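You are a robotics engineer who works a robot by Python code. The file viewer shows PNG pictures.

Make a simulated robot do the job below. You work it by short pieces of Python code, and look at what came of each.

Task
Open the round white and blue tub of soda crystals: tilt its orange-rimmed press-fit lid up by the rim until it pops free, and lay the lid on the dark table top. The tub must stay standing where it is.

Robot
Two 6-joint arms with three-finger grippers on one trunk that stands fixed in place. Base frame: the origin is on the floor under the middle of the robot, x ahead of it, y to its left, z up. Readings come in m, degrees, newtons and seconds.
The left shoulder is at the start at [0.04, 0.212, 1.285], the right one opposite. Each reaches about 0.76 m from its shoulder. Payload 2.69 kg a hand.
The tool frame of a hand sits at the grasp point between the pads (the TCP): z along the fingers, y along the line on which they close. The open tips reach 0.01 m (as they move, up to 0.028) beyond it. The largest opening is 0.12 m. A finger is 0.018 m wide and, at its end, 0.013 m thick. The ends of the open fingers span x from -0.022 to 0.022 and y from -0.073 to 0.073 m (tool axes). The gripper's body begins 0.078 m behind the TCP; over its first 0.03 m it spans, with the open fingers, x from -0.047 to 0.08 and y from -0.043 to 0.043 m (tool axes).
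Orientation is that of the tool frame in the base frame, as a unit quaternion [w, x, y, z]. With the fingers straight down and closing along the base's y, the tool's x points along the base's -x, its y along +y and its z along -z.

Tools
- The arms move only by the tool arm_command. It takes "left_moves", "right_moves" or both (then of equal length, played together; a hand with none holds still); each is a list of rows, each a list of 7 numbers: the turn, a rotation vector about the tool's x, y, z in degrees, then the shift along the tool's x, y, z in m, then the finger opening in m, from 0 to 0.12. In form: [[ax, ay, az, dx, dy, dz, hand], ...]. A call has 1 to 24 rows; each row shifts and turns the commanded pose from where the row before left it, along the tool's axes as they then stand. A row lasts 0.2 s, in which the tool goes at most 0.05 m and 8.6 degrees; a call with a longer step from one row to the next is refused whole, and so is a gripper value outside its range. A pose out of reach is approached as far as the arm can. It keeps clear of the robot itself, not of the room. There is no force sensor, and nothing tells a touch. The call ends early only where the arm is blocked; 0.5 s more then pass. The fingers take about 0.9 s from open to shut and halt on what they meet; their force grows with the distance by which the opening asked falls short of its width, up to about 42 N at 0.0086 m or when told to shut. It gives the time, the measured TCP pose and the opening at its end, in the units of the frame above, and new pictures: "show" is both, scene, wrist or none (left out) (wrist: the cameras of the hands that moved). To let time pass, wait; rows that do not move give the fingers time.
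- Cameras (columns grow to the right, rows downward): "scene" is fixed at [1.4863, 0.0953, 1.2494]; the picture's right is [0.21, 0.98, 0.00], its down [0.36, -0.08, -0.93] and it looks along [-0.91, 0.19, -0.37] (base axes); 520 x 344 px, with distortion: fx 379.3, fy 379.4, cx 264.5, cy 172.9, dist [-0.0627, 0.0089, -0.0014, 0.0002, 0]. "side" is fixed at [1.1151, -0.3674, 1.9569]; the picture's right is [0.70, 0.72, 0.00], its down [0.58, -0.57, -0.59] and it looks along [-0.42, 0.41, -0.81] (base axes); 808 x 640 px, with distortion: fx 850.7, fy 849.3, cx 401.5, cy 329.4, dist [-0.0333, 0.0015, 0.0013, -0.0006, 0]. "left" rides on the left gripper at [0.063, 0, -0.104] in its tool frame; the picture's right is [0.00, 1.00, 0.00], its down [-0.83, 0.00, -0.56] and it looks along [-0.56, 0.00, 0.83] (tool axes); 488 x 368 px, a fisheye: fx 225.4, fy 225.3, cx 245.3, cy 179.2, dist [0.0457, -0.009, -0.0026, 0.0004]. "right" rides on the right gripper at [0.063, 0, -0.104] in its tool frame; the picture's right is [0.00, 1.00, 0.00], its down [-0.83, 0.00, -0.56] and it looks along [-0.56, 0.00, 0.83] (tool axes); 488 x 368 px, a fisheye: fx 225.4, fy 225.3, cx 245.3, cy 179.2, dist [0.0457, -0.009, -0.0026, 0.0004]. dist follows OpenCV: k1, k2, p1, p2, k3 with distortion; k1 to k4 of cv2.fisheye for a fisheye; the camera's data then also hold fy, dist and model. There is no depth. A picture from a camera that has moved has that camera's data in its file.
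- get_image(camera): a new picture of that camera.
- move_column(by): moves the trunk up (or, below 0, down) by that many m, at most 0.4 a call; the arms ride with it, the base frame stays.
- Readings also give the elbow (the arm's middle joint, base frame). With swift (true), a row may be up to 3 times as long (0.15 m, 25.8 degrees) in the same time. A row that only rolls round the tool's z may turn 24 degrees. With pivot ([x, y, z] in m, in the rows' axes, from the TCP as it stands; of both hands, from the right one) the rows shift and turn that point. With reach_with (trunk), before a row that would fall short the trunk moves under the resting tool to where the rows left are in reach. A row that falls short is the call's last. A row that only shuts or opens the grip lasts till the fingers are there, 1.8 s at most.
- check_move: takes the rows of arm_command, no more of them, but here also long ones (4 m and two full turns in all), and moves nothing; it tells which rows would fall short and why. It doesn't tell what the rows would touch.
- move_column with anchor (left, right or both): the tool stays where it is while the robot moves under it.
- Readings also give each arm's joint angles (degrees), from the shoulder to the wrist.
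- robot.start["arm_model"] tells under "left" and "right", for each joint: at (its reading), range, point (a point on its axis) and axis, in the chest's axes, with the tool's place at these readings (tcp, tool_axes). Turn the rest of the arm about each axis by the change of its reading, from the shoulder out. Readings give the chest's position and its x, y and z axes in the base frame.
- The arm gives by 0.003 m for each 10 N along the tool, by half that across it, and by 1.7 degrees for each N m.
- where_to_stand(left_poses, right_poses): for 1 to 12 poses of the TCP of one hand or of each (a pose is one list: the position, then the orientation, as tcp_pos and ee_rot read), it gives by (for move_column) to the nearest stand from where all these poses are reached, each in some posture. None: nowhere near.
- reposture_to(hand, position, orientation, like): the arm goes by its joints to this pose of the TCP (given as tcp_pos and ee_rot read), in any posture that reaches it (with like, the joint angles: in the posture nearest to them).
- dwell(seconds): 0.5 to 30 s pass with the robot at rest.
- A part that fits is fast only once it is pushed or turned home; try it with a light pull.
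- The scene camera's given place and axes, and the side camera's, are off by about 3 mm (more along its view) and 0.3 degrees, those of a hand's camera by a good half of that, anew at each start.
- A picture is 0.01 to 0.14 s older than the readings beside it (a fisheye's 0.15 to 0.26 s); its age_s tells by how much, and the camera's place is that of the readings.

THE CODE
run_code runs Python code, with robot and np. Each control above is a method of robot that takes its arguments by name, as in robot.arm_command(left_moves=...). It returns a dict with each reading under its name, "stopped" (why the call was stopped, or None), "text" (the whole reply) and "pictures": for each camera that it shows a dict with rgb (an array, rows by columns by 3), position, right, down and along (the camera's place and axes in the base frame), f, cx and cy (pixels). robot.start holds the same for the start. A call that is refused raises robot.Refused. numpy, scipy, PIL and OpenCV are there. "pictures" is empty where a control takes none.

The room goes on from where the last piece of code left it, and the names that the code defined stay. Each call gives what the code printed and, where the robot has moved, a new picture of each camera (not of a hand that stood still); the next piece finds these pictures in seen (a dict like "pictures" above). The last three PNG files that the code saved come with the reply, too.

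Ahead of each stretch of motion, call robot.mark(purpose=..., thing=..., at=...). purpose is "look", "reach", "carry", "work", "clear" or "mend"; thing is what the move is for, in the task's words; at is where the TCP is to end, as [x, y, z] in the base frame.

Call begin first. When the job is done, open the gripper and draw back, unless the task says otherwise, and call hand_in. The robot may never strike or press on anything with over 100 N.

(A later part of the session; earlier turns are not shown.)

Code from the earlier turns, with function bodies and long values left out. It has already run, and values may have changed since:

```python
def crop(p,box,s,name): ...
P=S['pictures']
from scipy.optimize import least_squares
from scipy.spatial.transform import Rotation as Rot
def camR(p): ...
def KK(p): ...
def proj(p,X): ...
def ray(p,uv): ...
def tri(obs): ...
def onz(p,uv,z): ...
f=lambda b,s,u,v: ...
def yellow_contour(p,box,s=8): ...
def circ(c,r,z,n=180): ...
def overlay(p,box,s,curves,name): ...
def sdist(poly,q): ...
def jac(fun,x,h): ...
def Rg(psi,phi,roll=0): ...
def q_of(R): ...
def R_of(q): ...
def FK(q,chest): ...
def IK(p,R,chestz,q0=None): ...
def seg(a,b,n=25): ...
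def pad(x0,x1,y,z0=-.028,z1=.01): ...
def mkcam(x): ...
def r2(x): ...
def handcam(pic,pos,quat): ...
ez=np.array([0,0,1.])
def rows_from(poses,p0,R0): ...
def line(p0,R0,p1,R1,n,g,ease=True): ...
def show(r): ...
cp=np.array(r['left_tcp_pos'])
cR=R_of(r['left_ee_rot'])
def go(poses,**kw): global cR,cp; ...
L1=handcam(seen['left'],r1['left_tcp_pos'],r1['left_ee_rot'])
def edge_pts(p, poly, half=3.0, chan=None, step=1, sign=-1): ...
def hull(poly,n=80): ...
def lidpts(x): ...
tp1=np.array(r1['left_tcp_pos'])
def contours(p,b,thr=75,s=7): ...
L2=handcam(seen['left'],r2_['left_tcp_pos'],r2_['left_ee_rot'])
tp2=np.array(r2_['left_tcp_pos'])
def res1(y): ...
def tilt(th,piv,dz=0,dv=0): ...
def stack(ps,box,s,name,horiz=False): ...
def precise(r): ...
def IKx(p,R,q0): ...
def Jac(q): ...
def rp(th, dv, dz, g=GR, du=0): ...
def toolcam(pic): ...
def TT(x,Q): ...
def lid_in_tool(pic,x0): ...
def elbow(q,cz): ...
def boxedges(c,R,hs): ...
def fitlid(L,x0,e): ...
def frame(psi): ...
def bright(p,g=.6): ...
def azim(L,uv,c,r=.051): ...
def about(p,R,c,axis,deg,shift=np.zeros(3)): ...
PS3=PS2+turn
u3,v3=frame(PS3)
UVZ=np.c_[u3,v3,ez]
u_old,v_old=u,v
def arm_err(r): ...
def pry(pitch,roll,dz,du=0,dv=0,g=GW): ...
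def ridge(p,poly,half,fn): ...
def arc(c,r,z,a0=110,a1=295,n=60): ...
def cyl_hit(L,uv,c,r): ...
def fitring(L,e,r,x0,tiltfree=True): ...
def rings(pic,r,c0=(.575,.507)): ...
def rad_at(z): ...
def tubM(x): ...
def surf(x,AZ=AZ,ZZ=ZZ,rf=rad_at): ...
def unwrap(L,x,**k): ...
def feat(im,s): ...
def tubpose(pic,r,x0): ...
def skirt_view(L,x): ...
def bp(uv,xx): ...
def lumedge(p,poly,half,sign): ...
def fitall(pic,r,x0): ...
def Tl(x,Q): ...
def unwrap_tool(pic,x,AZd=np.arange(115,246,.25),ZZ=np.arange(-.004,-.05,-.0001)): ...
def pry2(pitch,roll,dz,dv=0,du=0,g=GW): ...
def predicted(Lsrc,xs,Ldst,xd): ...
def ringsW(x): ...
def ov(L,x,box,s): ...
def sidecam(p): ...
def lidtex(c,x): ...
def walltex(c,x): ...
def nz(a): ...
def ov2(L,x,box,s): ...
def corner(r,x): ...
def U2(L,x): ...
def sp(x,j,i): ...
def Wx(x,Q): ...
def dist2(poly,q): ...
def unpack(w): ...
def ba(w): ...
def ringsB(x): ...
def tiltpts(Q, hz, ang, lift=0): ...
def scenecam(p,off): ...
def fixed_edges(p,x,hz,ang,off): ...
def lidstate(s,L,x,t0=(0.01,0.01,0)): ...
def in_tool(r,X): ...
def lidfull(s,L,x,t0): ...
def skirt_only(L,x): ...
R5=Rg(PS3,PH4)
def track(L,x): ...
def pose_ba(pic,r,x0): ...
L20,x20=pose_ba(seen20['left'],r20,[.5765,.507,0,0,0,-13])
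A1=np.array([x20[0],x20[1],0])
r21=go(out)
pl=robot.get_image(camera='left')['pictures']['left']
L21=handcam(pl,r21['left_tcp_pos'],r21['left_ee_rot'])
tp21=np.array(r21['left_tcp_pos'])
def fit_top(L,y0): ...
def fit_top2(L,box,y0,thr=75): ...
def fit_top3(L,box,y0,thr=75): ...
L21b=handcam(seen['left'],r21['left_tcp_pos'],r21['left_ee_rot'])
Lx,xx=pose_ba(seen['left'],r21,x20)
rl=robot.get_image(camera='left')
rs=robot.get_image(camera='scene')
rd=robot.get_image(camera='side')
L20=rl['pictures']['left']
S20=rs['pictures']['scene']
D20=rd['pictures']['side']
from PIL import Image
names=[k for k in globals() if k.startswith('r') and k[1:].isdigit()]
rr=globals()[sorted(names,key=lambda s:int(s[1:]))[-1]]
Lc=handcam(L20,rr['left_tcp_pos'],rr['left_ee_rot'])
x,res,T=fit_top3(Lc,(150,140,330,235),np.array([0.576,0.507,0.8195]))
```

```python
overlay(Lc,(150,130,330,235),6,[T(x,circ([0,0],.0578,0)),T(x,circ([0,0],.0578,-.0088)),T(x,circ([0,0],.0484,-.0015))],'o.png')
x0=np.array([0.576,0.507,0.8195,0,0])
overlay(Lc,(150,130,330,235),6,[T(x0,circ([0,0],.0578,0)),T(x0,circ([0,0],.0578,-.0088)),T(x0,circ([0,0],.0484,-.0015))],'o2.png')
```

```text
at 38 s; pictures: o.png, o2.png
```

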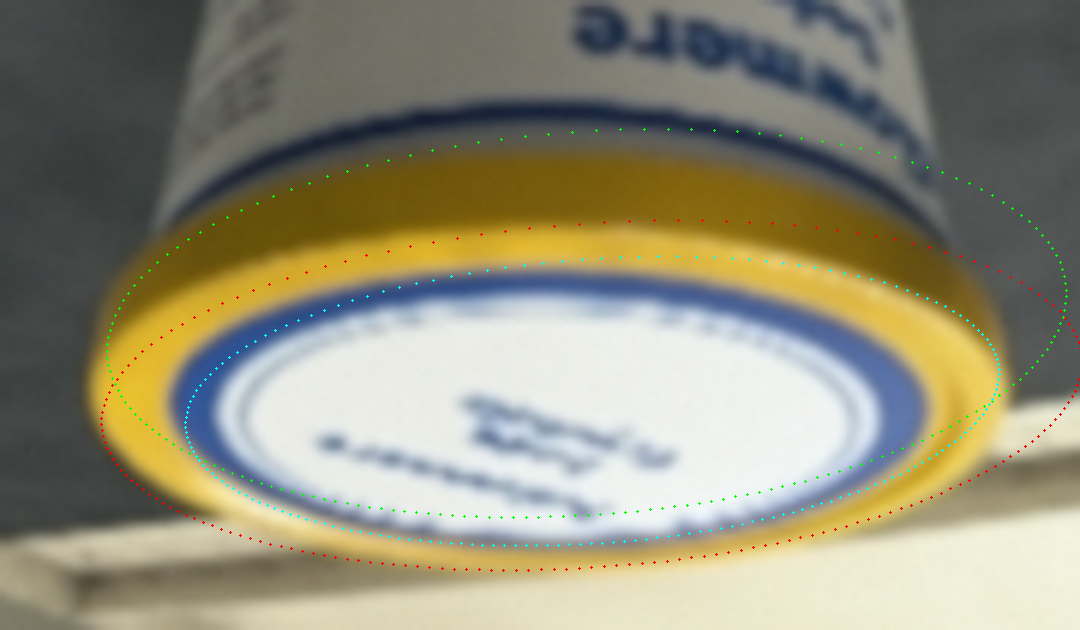

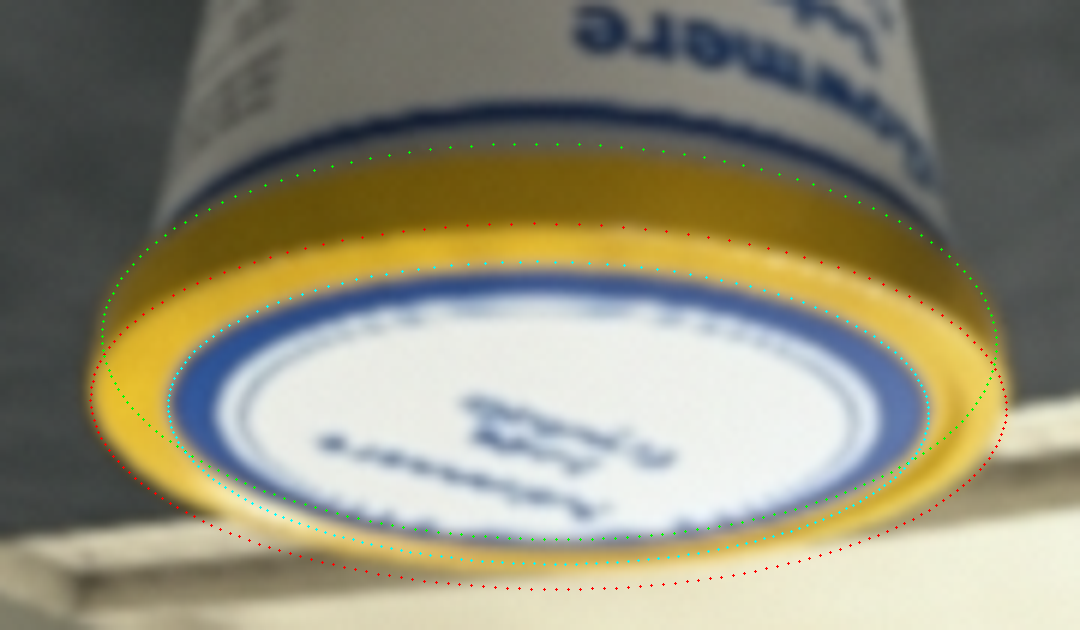

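```python
def fit_top4(L,y0,tilt=True):
    T=lambda y,Q:Q@Rot.from_rotvec(np.radians(y[3])*u3+np.radians(y[4])*v3).as_matrix().T+y[:3]
    y=np.array(y0,float)
    M1=lidpts([0,0,.0578,0,.0088]);M2=circ([0,0],.0484,-.0015)
    for half in (4,3,2):
        e1=edge_pts(L,hull(proj(L,T(y,M1))),half);e2=edge_pts(L,hull(proj(L,T(y,M2))),half,sign=1)
        n=5 if tilt else 3
        full=lambda z:np.r_[z,np.zeros(5-n)]
        fn=lambda z:np.r_[sdist(proj(L,T(full(z),M1)),e1),sdist(proj(L,T(full(z),M2)),e2)]
        hh=([2e-4]*3+[.2]*2)[:n]
        o_=least_squares(fn,y[:n],jac=lambda z:jac(fn,z,hh),x_scale=hh,loss='cauchy',f_scale=.4);y=full(o_.x)
    return y,np.median(abs(o_.fun)),T
for tl in (True,False):
    x,res,T=fit_top4(Lc,x0,tl)
    print(x.round(4),res,'rel',((x[:3]-np.array(rr['left_tcp_pos']))@UVZ*1000).round(1))
    overlay(Lc,(150,130,330,235),6,[T(x,circ([0,0],.0578,0)),T(x,circ([0,0],.0578,-.0088)),T(x,circ([0,0],.0484,-.0015))],'o%d.png'%tl)
Lold=rr['pictures']['left']
print(np.abs(Lold['rgb'].astype(float)-L20['rgb']).mean())
x,res,T=fit_top4(handcam(Lold,rr['left_tcp_pos'],rr['left_ee_rot']),x0,True);print(x.round(4),res)
```

```text
[ 0.5758  0.5069  0.8188 -0.0819  1.798 ] 0.12924716993022645 rel [59.9 -2.2 -2.6]
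[0.5801 0.508  0.8171 0.     0.    ] 0.7284951904706372 rel [64.3 -2.8 -4.3]
2.650521947018294
[ 0.5758  0.5069  0.8188 -0.0654  1.8001] 0.1288533248768868
at 38 s; pictures: o1.png, o0.png
```

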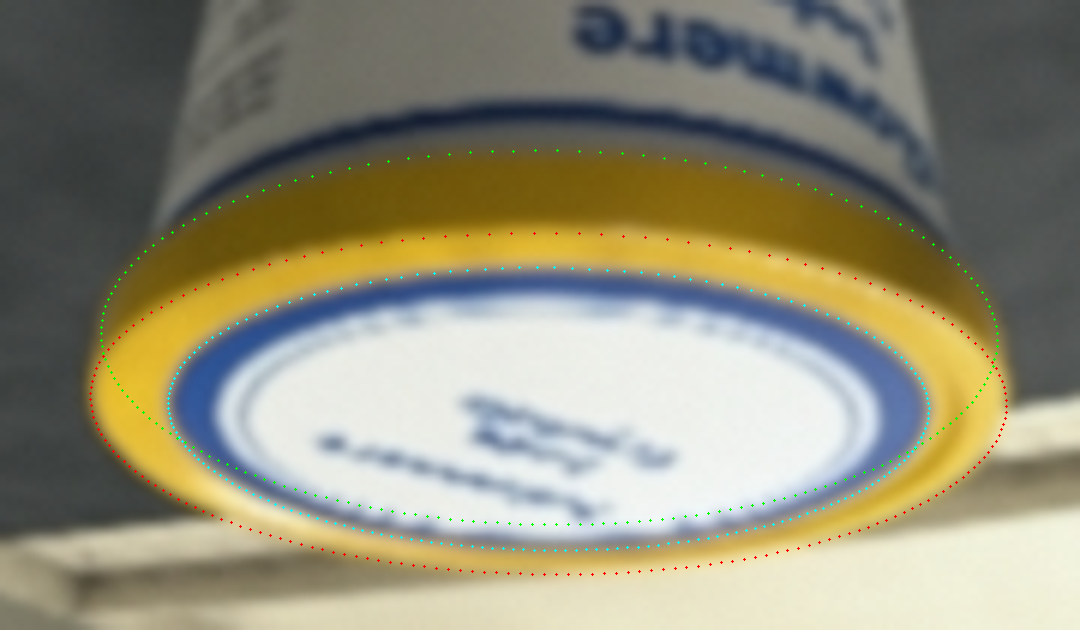

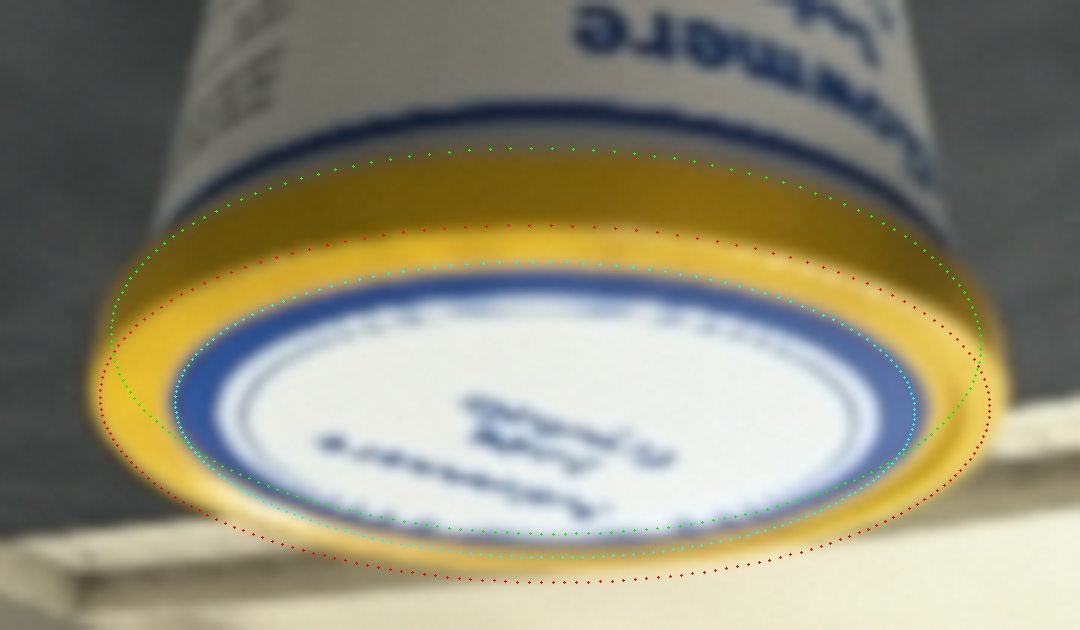

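```python
tgt=cp+0.059*u3-0.0022*v3; tgt[2]=0.8185
robot.mark(purpose='reach',thing='orange rim of the lid',at=[float(a) for a in tgt.round(4)])
p0=cp.copy()
poses=[]
for du,f in ((0.010,.7),(0.024,1),(0.037,1),(0.047,1),(0.054,1),(0.058,1),(0.059,1)):
    p=p0+du*u3-0.0022*f*v3; p[2]=p0[2]+(0.8185-p0[2])*f
    poses.append((p,R5,0.12))
print(robot.check_move(left_moves=rows_from(poses,cp,cR))['text'][:300])
r22=go(poses)
L22=r22['pictures']['left']
Image.fromarray(L22['rgb']).resize((976,736),Image.LANCZOS).save('l22.png')
stack([S20,r22['pictures']['scene']],(295,160,375,240),7,'s22.png',True)
stack([D20,r22['pictures']['side']],(480,195,600,320),5,'d22.png',True)
```

```text
every row is in reach
None 40.0 [0.5751 0.5077 0.8175] [0.235, -0.187, 0.953, 0.045] 0.1199 [60.9, 32.7, 0.0, 47.0, 17.0, -83.4, -1.0] [0.0012, 0.0012, 1.0485]
err mm [-0.4  1.  -1. ] deg [-0.12  0.32 -0.13]
Traceback (most recent call last):
  File "code56", line 14, in <module>
    stack([D20,r22['pictures']['side']],(480,195,600,320),5,'d22.png',True)
               ~~~~~~~~~~~~~~~^^^^^^^^
KeyError: 'side'
at 40 s; pictures: scene, left, side, l22.png, s22.png
```

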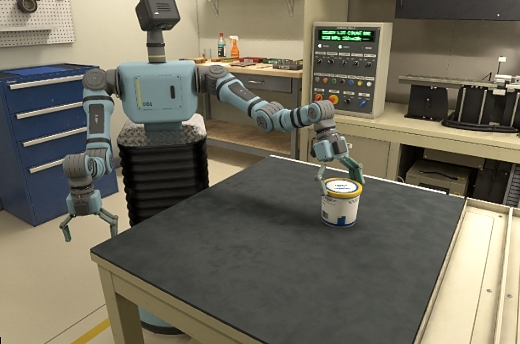

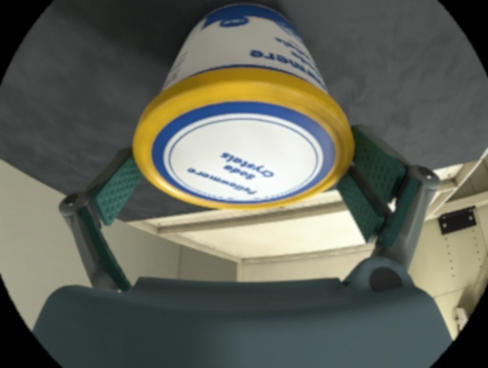

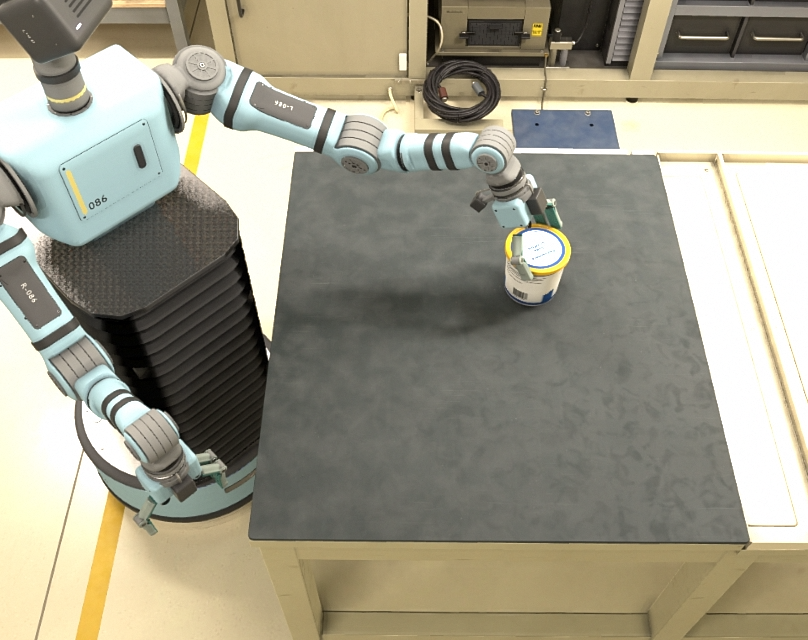

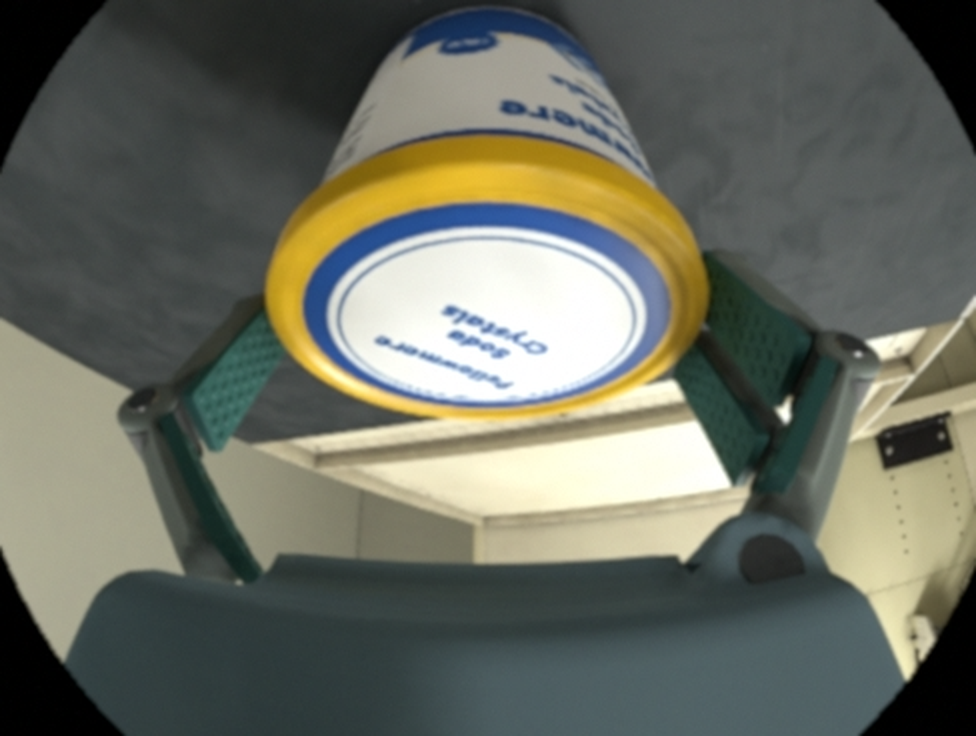

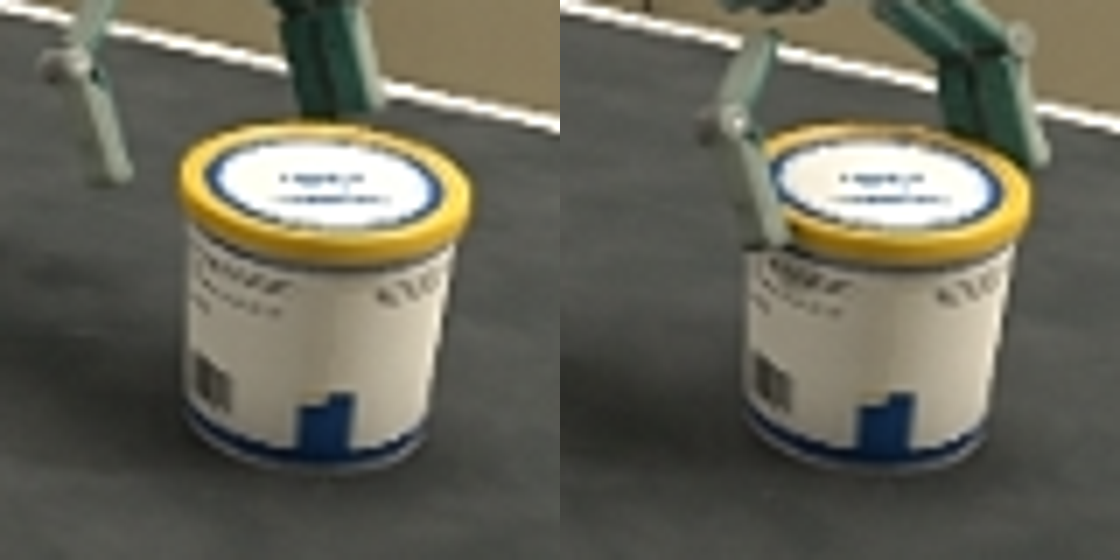

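```python
D22=seen['side'];S22=seen['scene']
Lc=handcam(seen['left'],r22['left_tcp_pos'],r22['left_ee_rot'])
x,res,T=fit_top4(Lc,[0.5758,0.5069,0.8188,0,1],True)
Rm=R_of(r22['left_ee_rot'])
mid=T(x,np.array([[0,0,-.0044]]))[0]
print(x.round(4),res,'rel',((x[:3]-np.array(r22['left_tcp_pos']))@UVZ*1000).round(1),'rim middle in tool',((mid-np.array(r22['left_tcp_pos']))@Rm*1000).round(1))
overlay(Lc,(110,50,380,225),4,[T(x,circ([0,0],.0578,0)),T(x,circ([0,0],.0578,-.0088)),T(x,circ([0,0],.0484,-.0015))],'o1.png')
stack([D20,D22],(480,195,600,320),5,'d22.png',True)
```

```text
[ 0.5764  0.5089  0.8193 -0.1145  0.397 ] 0.1910262402003733 rel [1.7 0.6 1.8] rim middle in tool [-0.2  0.6  3.1]
at 40 s; pictures: o1.png, d22.png
```

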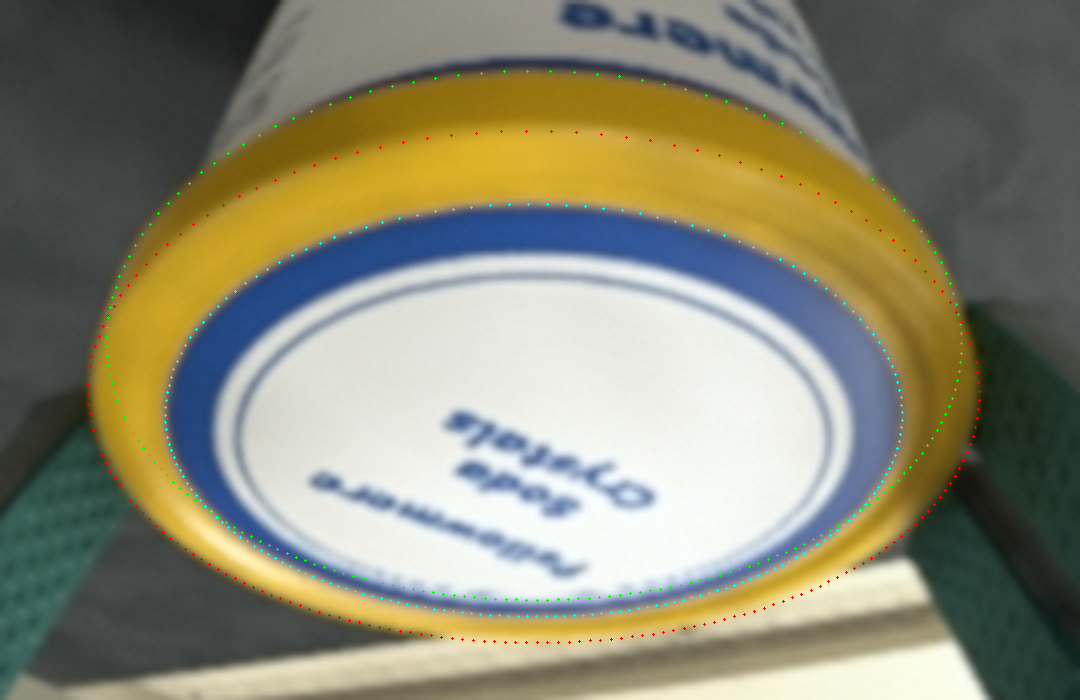

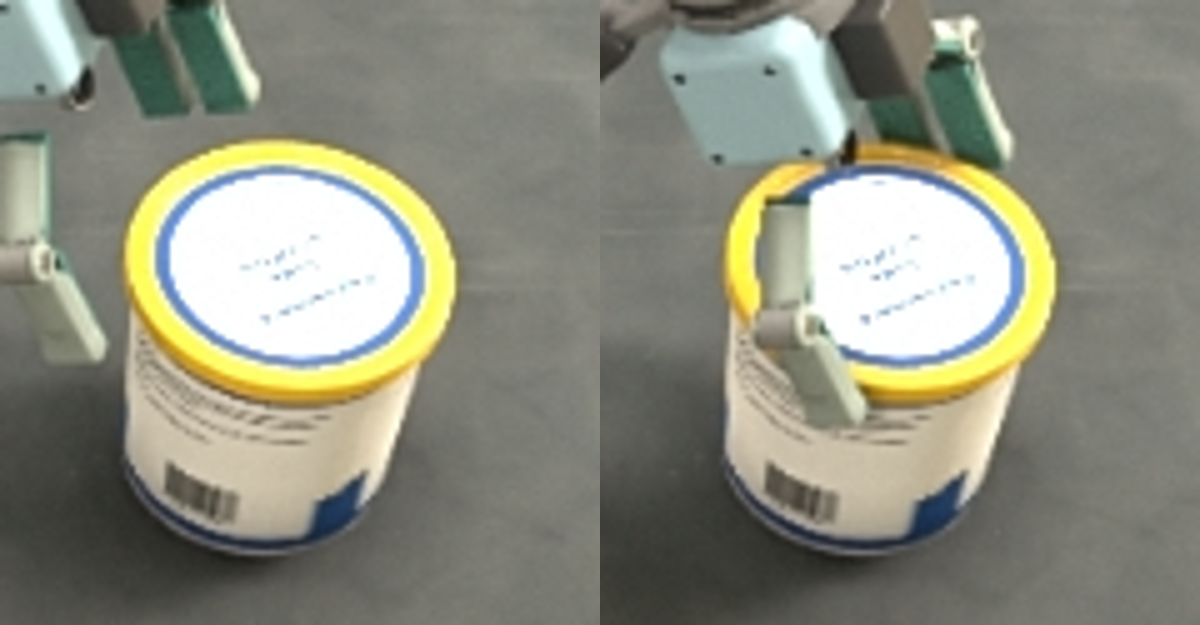

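```python
G=0.112
pg=cp.copy();Rgp=cR.copy()
c=pg+0.059*u3+np.array([0,0,-0.007])
poses=[(pg,Rgp,G)]
for a,h in ((1.5,.0008),(3.5,.0018),(6,.003)):
    p,R=about(pg,Rgp,c,v3,a); poses.append((p+h*ez,R,G))
print([np.round(p,4) for p,_,_ in poses], poses[-1][1][:,2].round(3))
robot.mark(purpose='work',thing='orange-rimmed lid',at=[float(a) for a in poses[-1][0].round(4)])
r23=go(poses)
D23=robot.get_image(camera='side')['pictures']['side']
L23=r23['pictures']['left']
Image.fromarray(L23['rgb']).resize((976,736),Image.LANCZOS).save('l23.png')
stack([S22,r23['pictures']['scene']],(295,160,375,240),7,'s23.png',True)
stack([D22,D23],(480,195,600,320),5,'d23.png',True)
```

```text
[array([0.5759, 0.5069, 0.8185]), array([0.5761, 0.507 , 0.8208]), array([0.5764, 0.5071, 0.8239]), array([0.5769, 0.5073, 0.8276])] [ 0.347  0.142 -0.927]
None 41.5 [0.5751 0.5072 0.8279] [0.187, -0.188, 0.964, 0.036] 0.1167 [74.1, 30.7, 0.0, 26.8, 10.4, -81.1, -5.7] [0.0011, 0.0011, 1.0485]
err mm [-1.7  0.6  0.3] deg [-0.05  0.05 -0.24]
at 41 s; pictures: scene, left, side, l23.png, s23.png, d23.png
```

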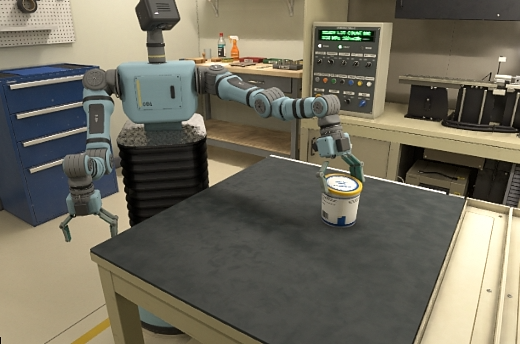

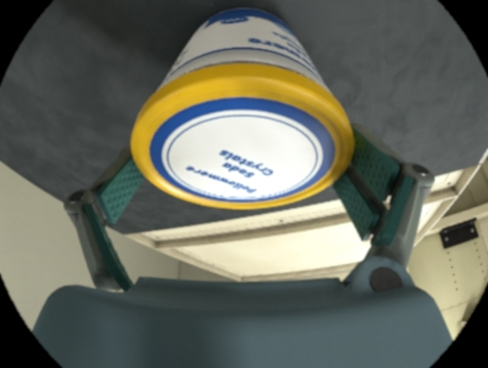

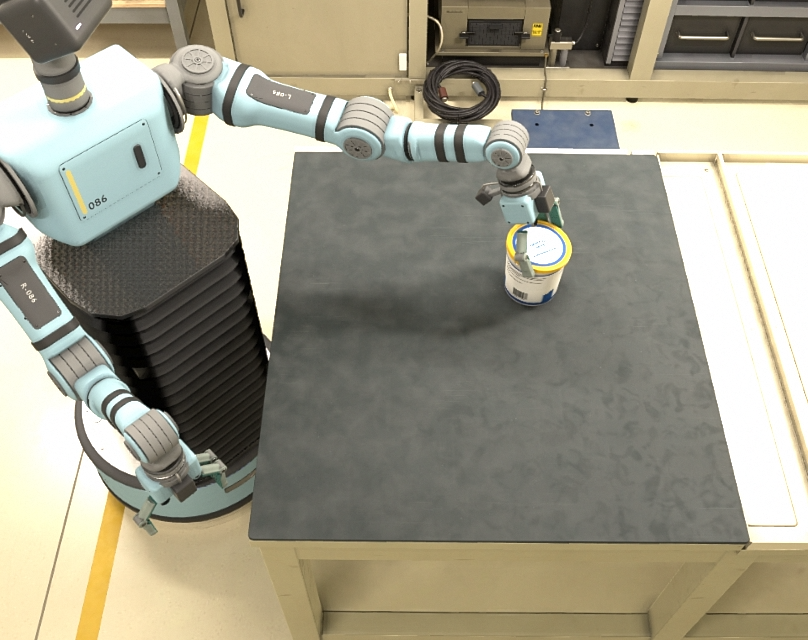

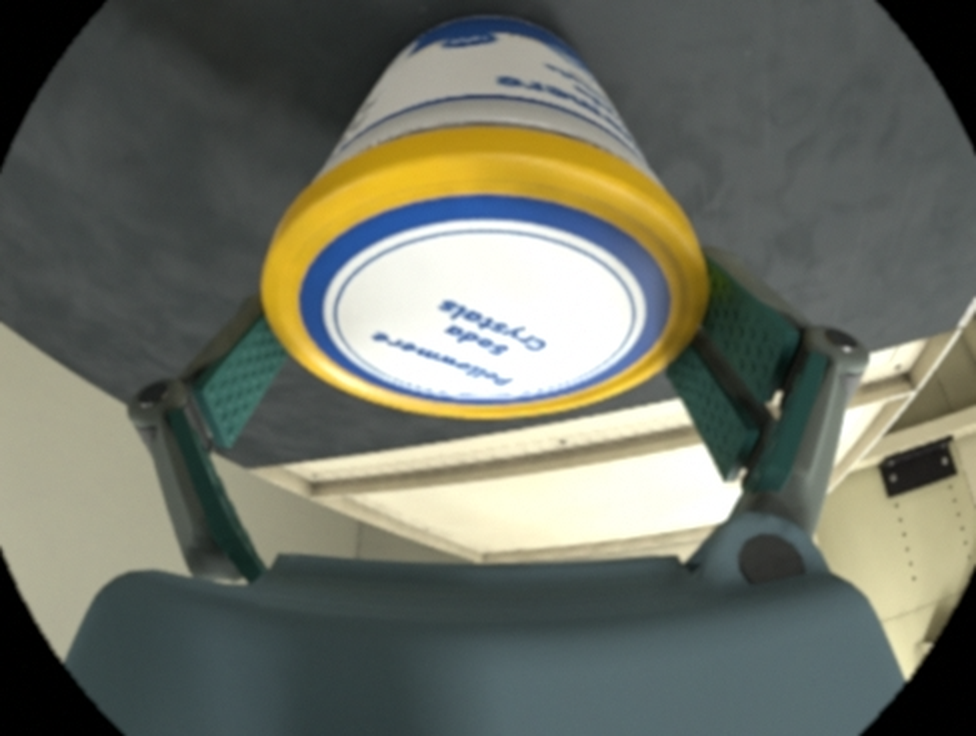

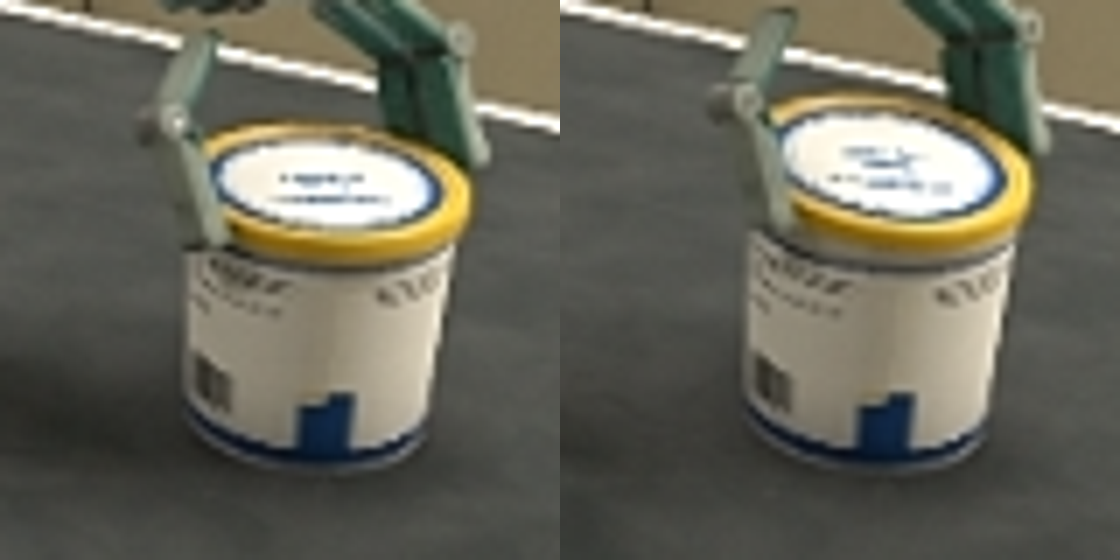

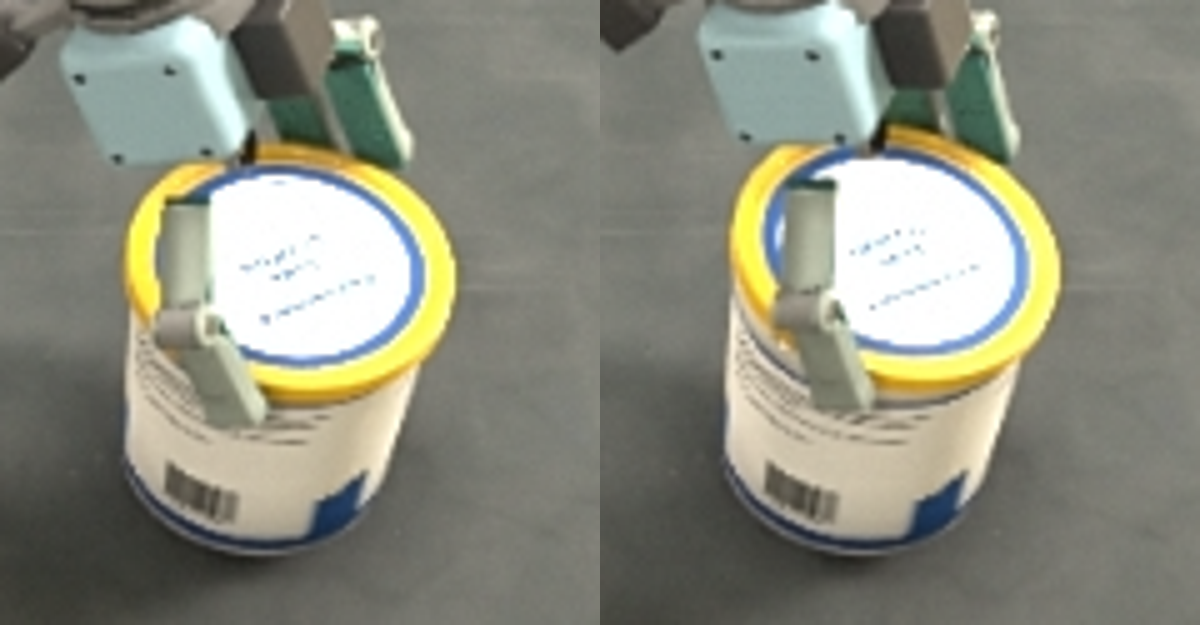

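```python
Lc=handcam(seen['left'],r23['left_tcp_pos'],r23['left_ee_rot'])
x,res,T=fit_top4(Lc,[0.5758,0.5079,0.8288,0,6],True)
Rm=R_of(r23['left_ee_rot']);pm=np.array(r23['left_tcp_pos'])
mid=T(x,np.array([[0,0,-.0044]]))[0]
print(x.round(4),res,'rim middle in tool',((mid-pm)@Rm*1000).round(1))
lidT=(T(x,circ([0,0],.059,-.0088))-pm)@Rm   # lid's bottom edge in the tool frame
fing=np.array([[sx,sy,0.0118] for sx,sy in ((.022,.06),(-.022,.06),(.022,.073),(-.022,.073),(.009,-.06),(-.009,-.073))])
for phi in (22,20,18,16,14,10,6,3,0):
    R=Rg(PS3,phi)
    print(phi,'lid low',(lidT@R.T)[:,2].min().round(4),'lid centre',(lidT@R.T)[:,2].mean().round(4),'finger low',(fing@R.T)[:,2].min().round(4))
overlay(Lc,(110,40,380,225),4,[T(x,circ([0,0],.0578,0)),T(x,circ([0,0],.0578,-.0088)),T(x,circ([0,0],.0484,-.0015))],'o1.png')
print(robot.where_to_stand(left_poses=[[0.45,0.36,0.724]+list(np.roll(Rot.from_matrix(Rg(PS3,ph)).as_quat(),1)) for ph in (17,3)])['text'])
```

```text
[ 0.5753  0.5074  0.8293 -0.2408  6.0827] 0.1323829618076675 rim middle in tool [1.3 0.1 2.7]
22 lid low -0.0136 lid centre -0.0074 finger low -0.0192
20 lid low -0.0156 lid centre -0.0073 finger low -0.0186
18 lid low -0.0176 lid centre -0.0073 finger low -0.018
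16 lid low -0.0196 lid centre -0.0073 finger low -0.0174
14 lid low -0.0215 lid centre -0.0072 finger low -0.0168
10 lid low -0.0253 lid centre -0.0071 finger low -0.0154
6 lid low -0.029 lid centre -0.0069 finger low -0.014
3 lid low -0.0317 lid centre -0.0067 finger low -0.0129
0 lid low -0.0343 lid centre -0.0066 finger low -0.0118
by: 0.1
at 41 s; pictures: scene, side, o1.png
```

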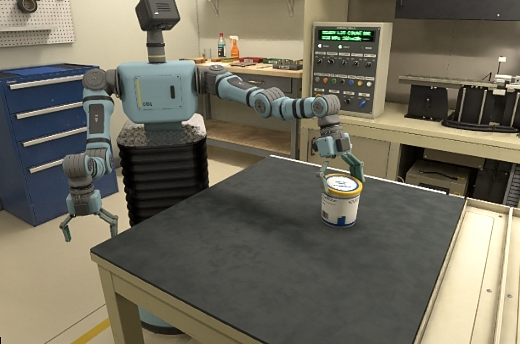

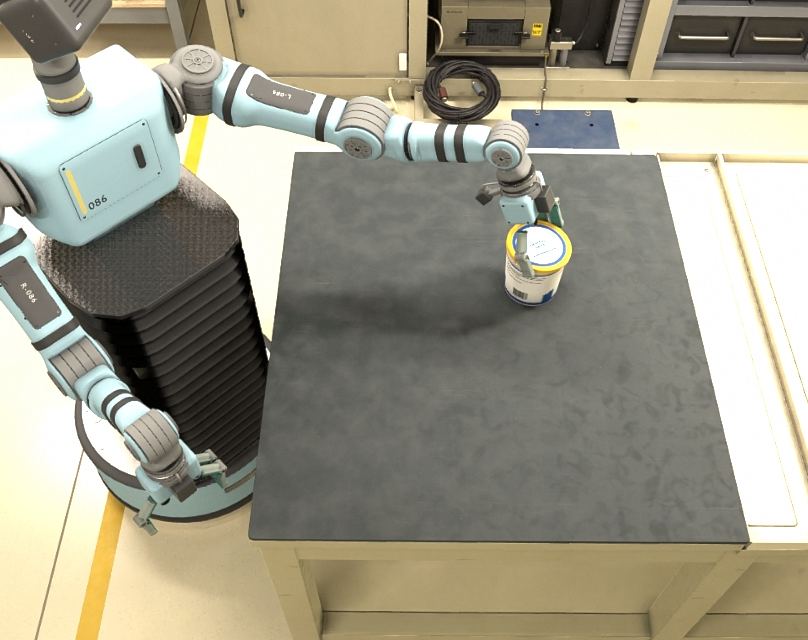

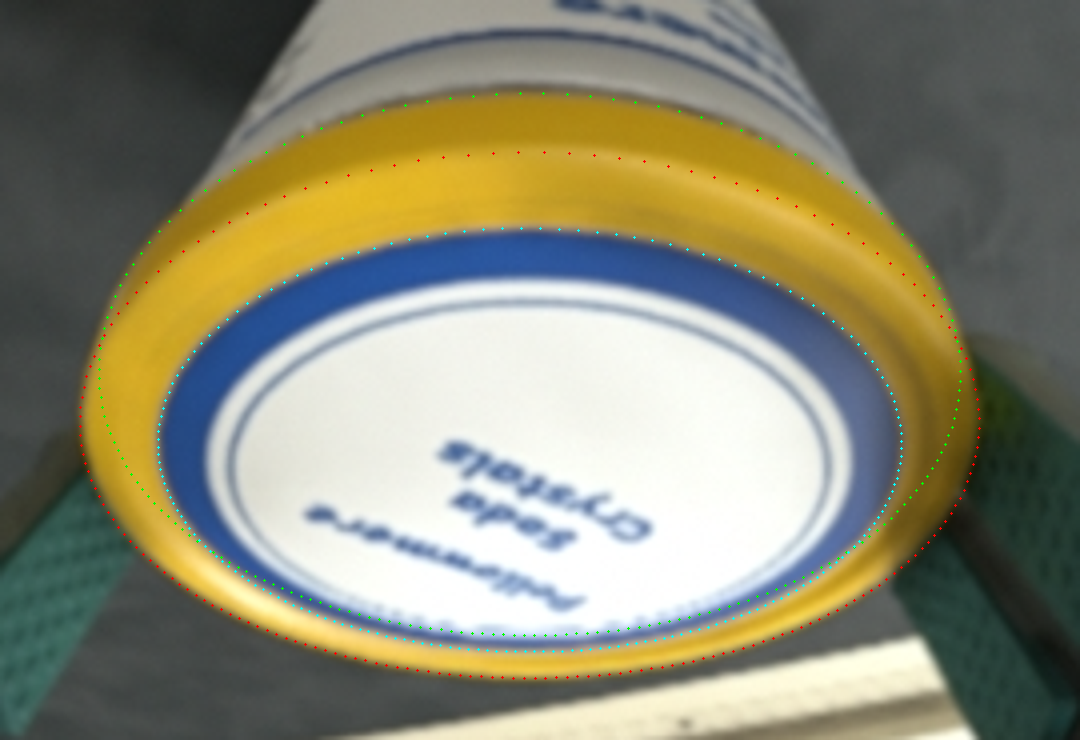

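```python
print([j['range'] for j in robot.start['arm_model']['left']['joints']] if 'joints' in robot.start['arm_model']['left'] else robot.start['arm_model']['left'])
q0=np.array(r23['left_joints']) if 'left_joints' in r23 else None
print([k for k in r23.keys()])
for xy in ((0.45,0.36),(0.48,0.33),(0.52,0.32),(0.56,0.30),(0.42,0.42)):
  for ph,z in ((16,0.7275),(4,0.7225)):
    up=(cp+0.028*ez,cR,G)
    ps=[up,(np.array([xy[0],xy[1],0.84]),Rg(PS3,20),G),(np.array([xy[0],xy[1],z]),Rg(PS3,ph),G)]
    print(xy,ph,robot.check_move(left_moves=rows_from(ps,cp,cR))['text'][:330])
```

```text
{'at': [-1.7, 64.53, 0.0, 107.76, 65.12, -95.9, 16.07], 'range': [[-66.0, 170.0], [-23.0, 147.0], [0.0, 0.0], [2.0, 144.0], [-164.0, 164.0], [-115.0, 115.0], [-172.0, 172.0]], 'point': [[0.0398, 0.1472, 0.0001], [0.0398, 0.2118, 0.0001], [0.0387, 0.2912, -0.0376], [0.0638, 0.4765, -0.1266], [0.145, 0.4793, -0.1304], [0.3002, 0.4346, -0.1137], [0.3002, 0.4346, -0.1687]], 'axis': [[0.0, -1.0, -0.0002], [0.9996, 0.0, -0.0296], [0.0, 0.0, 0.0], [-0.0267, -0.4299, -0.9025], [-0.9558, 0.2753, -0.1029], [-0.2768, -0.9609, -0.0003], [-0.0002, -0.0002, 1.0]], 'slides': [False, False, False, False, False, False, False], 'tcp': [0.3003, 0.4346, -0.3341], 'tool_axes': [[-1.0, 0.0, -0.0002], [0.0, 1.0, 0.0002], [0.0002, 0.0002, -1.0]]}
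['stopped', 'text', 'time', 'left_tcp_pos', 'left_ee_rot', 'left_gripper_width', 'left_joint angles', 'left_elbow', 'right_tcp_pos', 'right_ee_rot', 'right_gripper_width', 'right_joint angles', 'right_elbow', "left joints allow a turn about the tool's z of", 'trunk travel left (down, up)', 'chest position', 'chest axes', 'pictures']
(0.45, 0.36) 16 left hand would fall short: row 2, 3 (row 2: joint 5 at its end (1 is at the shoulder); short by 0.078 m and 0.0 degrees; another posture of the arm reaches the last pose; with reach_with the robot looks for a place from which the rows are in reach)
(0.45, 0.36) 4 left hand would fall short: row 2, 3 (row 2: joint 5 at its end (1 is at the shoulder); short by 0.078 m and 0.0 degrees; the last pose is in reach with the trunk moved by 0.05 m; with reach_with the robot looks for a place from which the rows are in reach)
(0.48, 0.33) 16 left hand would fall short: row 2, 3 (row 2: joint 5 at its end (1 is at the shoulder); short by 0.081 m and 0.0 degrees; another posture of the arm reaches the last pose; with reach_with the robot looks for a place from which the rows are in reach)
(0.48, 0.33) 4 left hand would fall short: row 2, 3 (row 2: joint 5 at its end (1 is at the shoulder); short by 0.081 m and 0.0 degrees; another posture of the arm reaches the last pose; with reach_with the robot looks for a place from which the rows are in reach)
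(0.52, 0.32) 16 left hand would fall short: row 2, 3 (row 2: joint 5 at its end (1 is at the shoulder); short by 0.05 m and 1.0 degrees; another posture of the arm reaches the last pose; with reach_with the robot looks for a place from which the rows are in reach)
(0.52, 0.32) 4 left hand would fall short: row 2, 3 (row 2: joint 5 at its end (1 is at the shoulder); short by 0.05 m and 1.0 degrees; another posture of the arm reaches the last pose; with reach_with the robot looks for a place from which the rows are in reach)
(0.56, 0.3) 16 every row is in reach
(0.56, 0.3) 4 every row is in reach
(0.42, 0.42) 16 left hand would fall short: row 2 (row 2: joint 5 at its end (1 is at the shoulder); short by 0.036 m and 1.0 degrees; another posture of the arm reaches the last pose; with reach_with the robot looks for a place from which the rows are in reach)
(0.42, 0.42) 4 left hand would fall short: row 2 (row 2: joint 5 at its end (1 is at the shoulder); short by 0.036 m and 1.0 degrees; another posture of the arm reaches the last pose; with reach_with the robot looks for a place from which the rows are in reach)
at 41 s; pictures: scene, side
```

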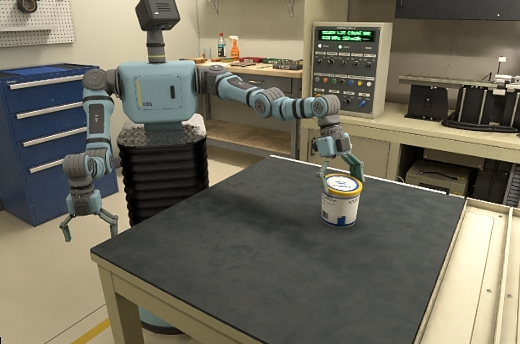

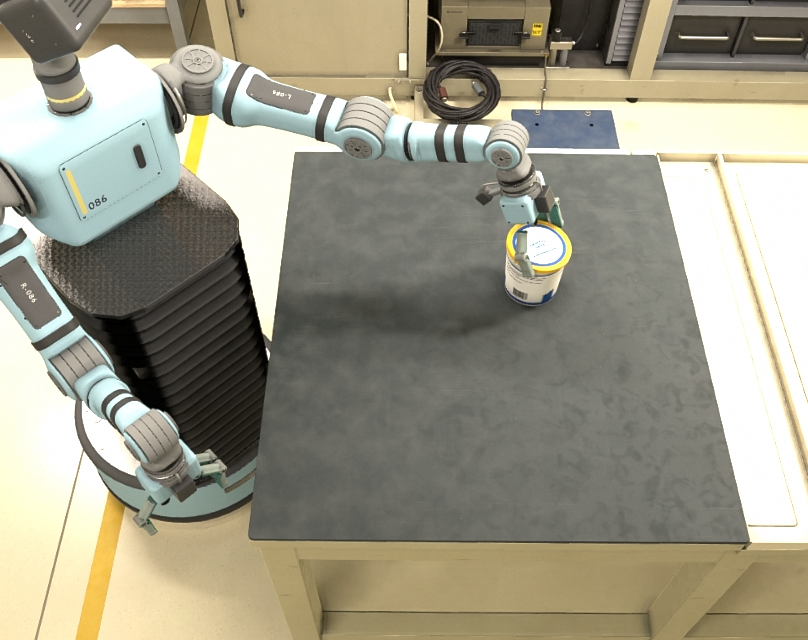

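```python
from scipy.interpolate import PchipInterpolator
E=np.array([0.572,0.305]);PE=12.
p0=cp.copy()
keys=np.array([  # x,y,z,psi,phi
 [p0[0],p0[1],p0[2],PS3,22],
 [p0[0],p0[1],0.840,PS3,22],
 [p0[0]-.001,p0[1]-.006,0.853,PS3-.3,22],
 [p0[0]-.001,p0[1]-.026,0.859,PS3-1.3,22],
 [0.576,0.450,0.860,19.5,22],
 [0.576,0.413,0.859,17.6,21.5],
 [0.576,0.376,0.856,15.7,21],
 [0.575,0.343,0.845,14.0,20.3],
 [0.574,0.320,0.823,12.8,19.4],
 [0.573,0.309,0.794,12.2,18.4],
 [0.572,0.305,0.767,PE,17.4],
 [0.572,0.305,0.748,PE,16.5],
 [0.572,0.305,0.738,PE,16.0]])
poses=[(k[:3].copy(),Rg(k[3],k[4]),G) for k in keys[1:]]
q=r23['left_joint angles']
for p,R,_ in poses+[(np.array([.572,.305,.7225]),Rg(PE,4),G)]:
    q,e=IK(p,R,1.0485,q)
    # clearance of lid and finger ends to the tub (cylinder r .056, top .82)
    F=np.array([[sx,sy,sz] for sx in(-.022,0,.022) for sy,sz in((.06,.012),(.073,.012),(.092,-.03),(-.073,.012),(-.092,-.03))])
    X=np.r_[lidT,F]@R.T+p
    dr=np.linalg.norm(X[:,:2]-[.576,.508],axis=1)-.056;dz=X[:,2]-.819
    d=np.where((dr>0)&(dz>0),np.hypot(dr,dz),np.maximum(dr,dz))
    print(p.round(3),q,e,'clear',d.min().round(3))
print(robot.check_move(left_moves=rows_from(poses+[(np.array([.572,.305,.7225]),Rg(PE,4),G)],cp,cR))['text'])
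```

```text
[0.577 0.507 0.84 ] [ 76.   30.5   0.   25.9   9.4 -81.8  -5.6] 0.0 clear 0.005
[0.576 0.501 0.853] [ 74.8  30.4   0.   31.4   9.9 -86.2  -4.8] 0.0 clear 0.015
[0.576 0.481 0.859] [ 71.   29.2   0.   41.   11.1 -91.9  -2.5] 0.0 clear 0.021
[0.576 0.45  0.86 ] [ 66.7  26.9   0.   51.   11.7 -97.4   0.3] 0.0 clear 0.022
[0.576 0.413 0.859] [  63.8   23.6    0.    58.4   11.1 -102.     2.6] 0.0 clear 0.021
[0.576 0.376 0.856] [  61.7   19.7    0.    63.7    9.6 -105.4    4.2] 0.0 clear 0.026
[0.575 0.343 0.845] [  59.4   15.9    0.    67.3    7.8 -107.     5.3] 0.0 clear 0.039
[0.574 0.32  0.823] [  56.6   13.1    0.    68.4    6.4 -106.1    5.9] 0.0 clear 0.055
[0.573 0.309 0.794] [  53.9   11.6    0.    67.3    5.7 -103.2    6.1] 0.0 clear 0.052
[0.572 0.305 0.767] [ 51.9  10.9   0.   64.8   5.5 -99.8   6.2] 0.0 clear 0.055
[0.572 0.305 0.748] [ 51.3  10.7   0.   61.7   5.4 -96.9   6. ] 0.0 clear 0.055
[0.572 0.305 0.738] [ 51.1  10.6   0.   59.8   5.4 -95.3   5.9] 0.0 clear 0.055
[0.572 0.305 0.722] [ 72.9   9.7   0.   12.    2.7 -81.    2.5] 0.0027 clear 0.053
every row is in reach
at 41 s; pictures: scene, side
```

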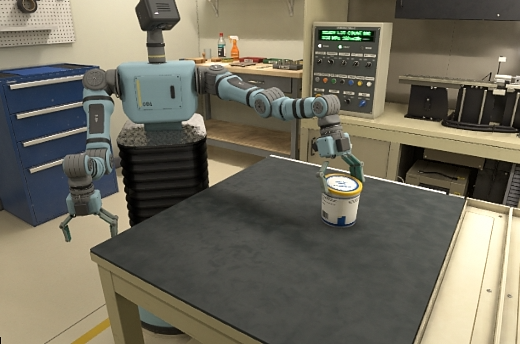

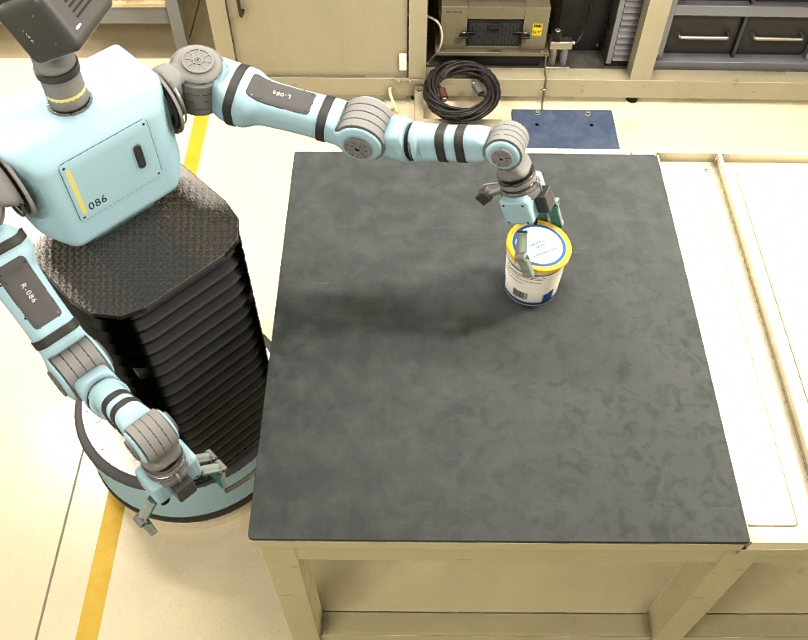

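```python
keys=np.array([
 [p0[0],p0[1],0.838,PS3,22],
 [p0[0],p0[1]-.001,0.851,PS3,22],
 [p0[0]-.001,p0[1]-.012,0.860,PS3-.6,22],
 [0.576,0.472,0.863,20.6,22],
 [0.576,0.441,0.863,19.0,22],
 [0.576,0.407,0.861,17.3,21.5],
 [0.575,0.373,0.856,15.6,21],
 [0.573,0.343,0.843,14.0,20.2],
 [0.568,0.321,0.820,12.8,19.3],
 [0.561,0.310,0.792,12.2,18.3],
 [0.555,0.306,0.766,PE,17.3],
 [0.551,0.305,0.747,PE,16.4],
 [0.550,0.305,0.738,PE,16.0]])
poses=[(k[:3].copy(),Rg(k[3],k[4]),G) for k in keys]
q=r23['left_joint angles']
ext=[(np.array([.55,.305,.7225]),Rg(PE,4),G)]
for p,R,_ in poses+ext:
    q,e=IK(p,R,1.0485,q);print(q,e)
ck=robot.check_move(left_moves=rows_from(poses+ext,cp,cR))['text'];print(ck)
if 'every row' in ck:
    robot.mark(purpose='carry',thing='lid',at=[0.55,0.305,0.7225])
    r24=go(poses)
    D24=robot.get_image(camera='side')['pictures']['side']
    L24=r24['pictures']['left'];S24=r24['pictures']['scene']
    Image.fromarray(L24['rgb']).resize((976,736),Image.LANCZOS).save('l24.png')
    crop(S24,(230,150,380,260),7,'s24.png')
    crop(D24,(400,200,600,400),5,'d24.png')
```

```text
[ 75.8  30.5   0.   25.8   9.5 -81.5  -5.6] 0.0
[ 77.   30.5   0.   26.7   9.  -83.4  -5.5] 0.0
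[ 74.1  30.    0.   34.7  10.1 -88.7  -4.1] 0.0
[ 70.   28.6   0.   44.2  11.2 -94.1  -1.6] 0.0
[ 66.1  26.2   0.   53.2  11.6 -99.    0.9] 0.0
[  63.6   23.     0.    59.5   10.8 -102.9    2.9] 0.0
[  61.3   19.4    0.    64.6    9.5 -105.9    4.5] 0.0
[  58.8   16.     0.    68.     8.  -107.3    5.4] 0.0
[  55.2   13.5    0.    70.8    7.  -107.1    6.2] 0.0
[  51.3   12.3    0.    72.2    6.7 -105.7    6.7] 0.0
[  48.2   11.8    0.    72.1    6.8 -103.5    6.9] 0.0
[  46.5   11.7    0.    71.1    6.8 -101.6    7. ] 0.0
[  45.9   11.6    0.    70.1    6.9 -100.4    7. ] 0.0
[ 57.8  10.7   0.   44.1   5.5 -98.3   4.1] 0.0
every row is in reach
None 44.4 [0.5484 0.3041 0.736 ] [0.139, -0.105, 0.985, 0.014] 0.1167 [45.4, 11.5, 0.0, 71.0, 6.9, -100.7, 7.4] [0.0012, 0.0012, 1.0485]
err mm [-1.8 -0.2 -2. ] deg [-0.1  -0.04  0.16]
at 44 s; pictures: scene, left, side, l24.png, s24.png, d24.png
```

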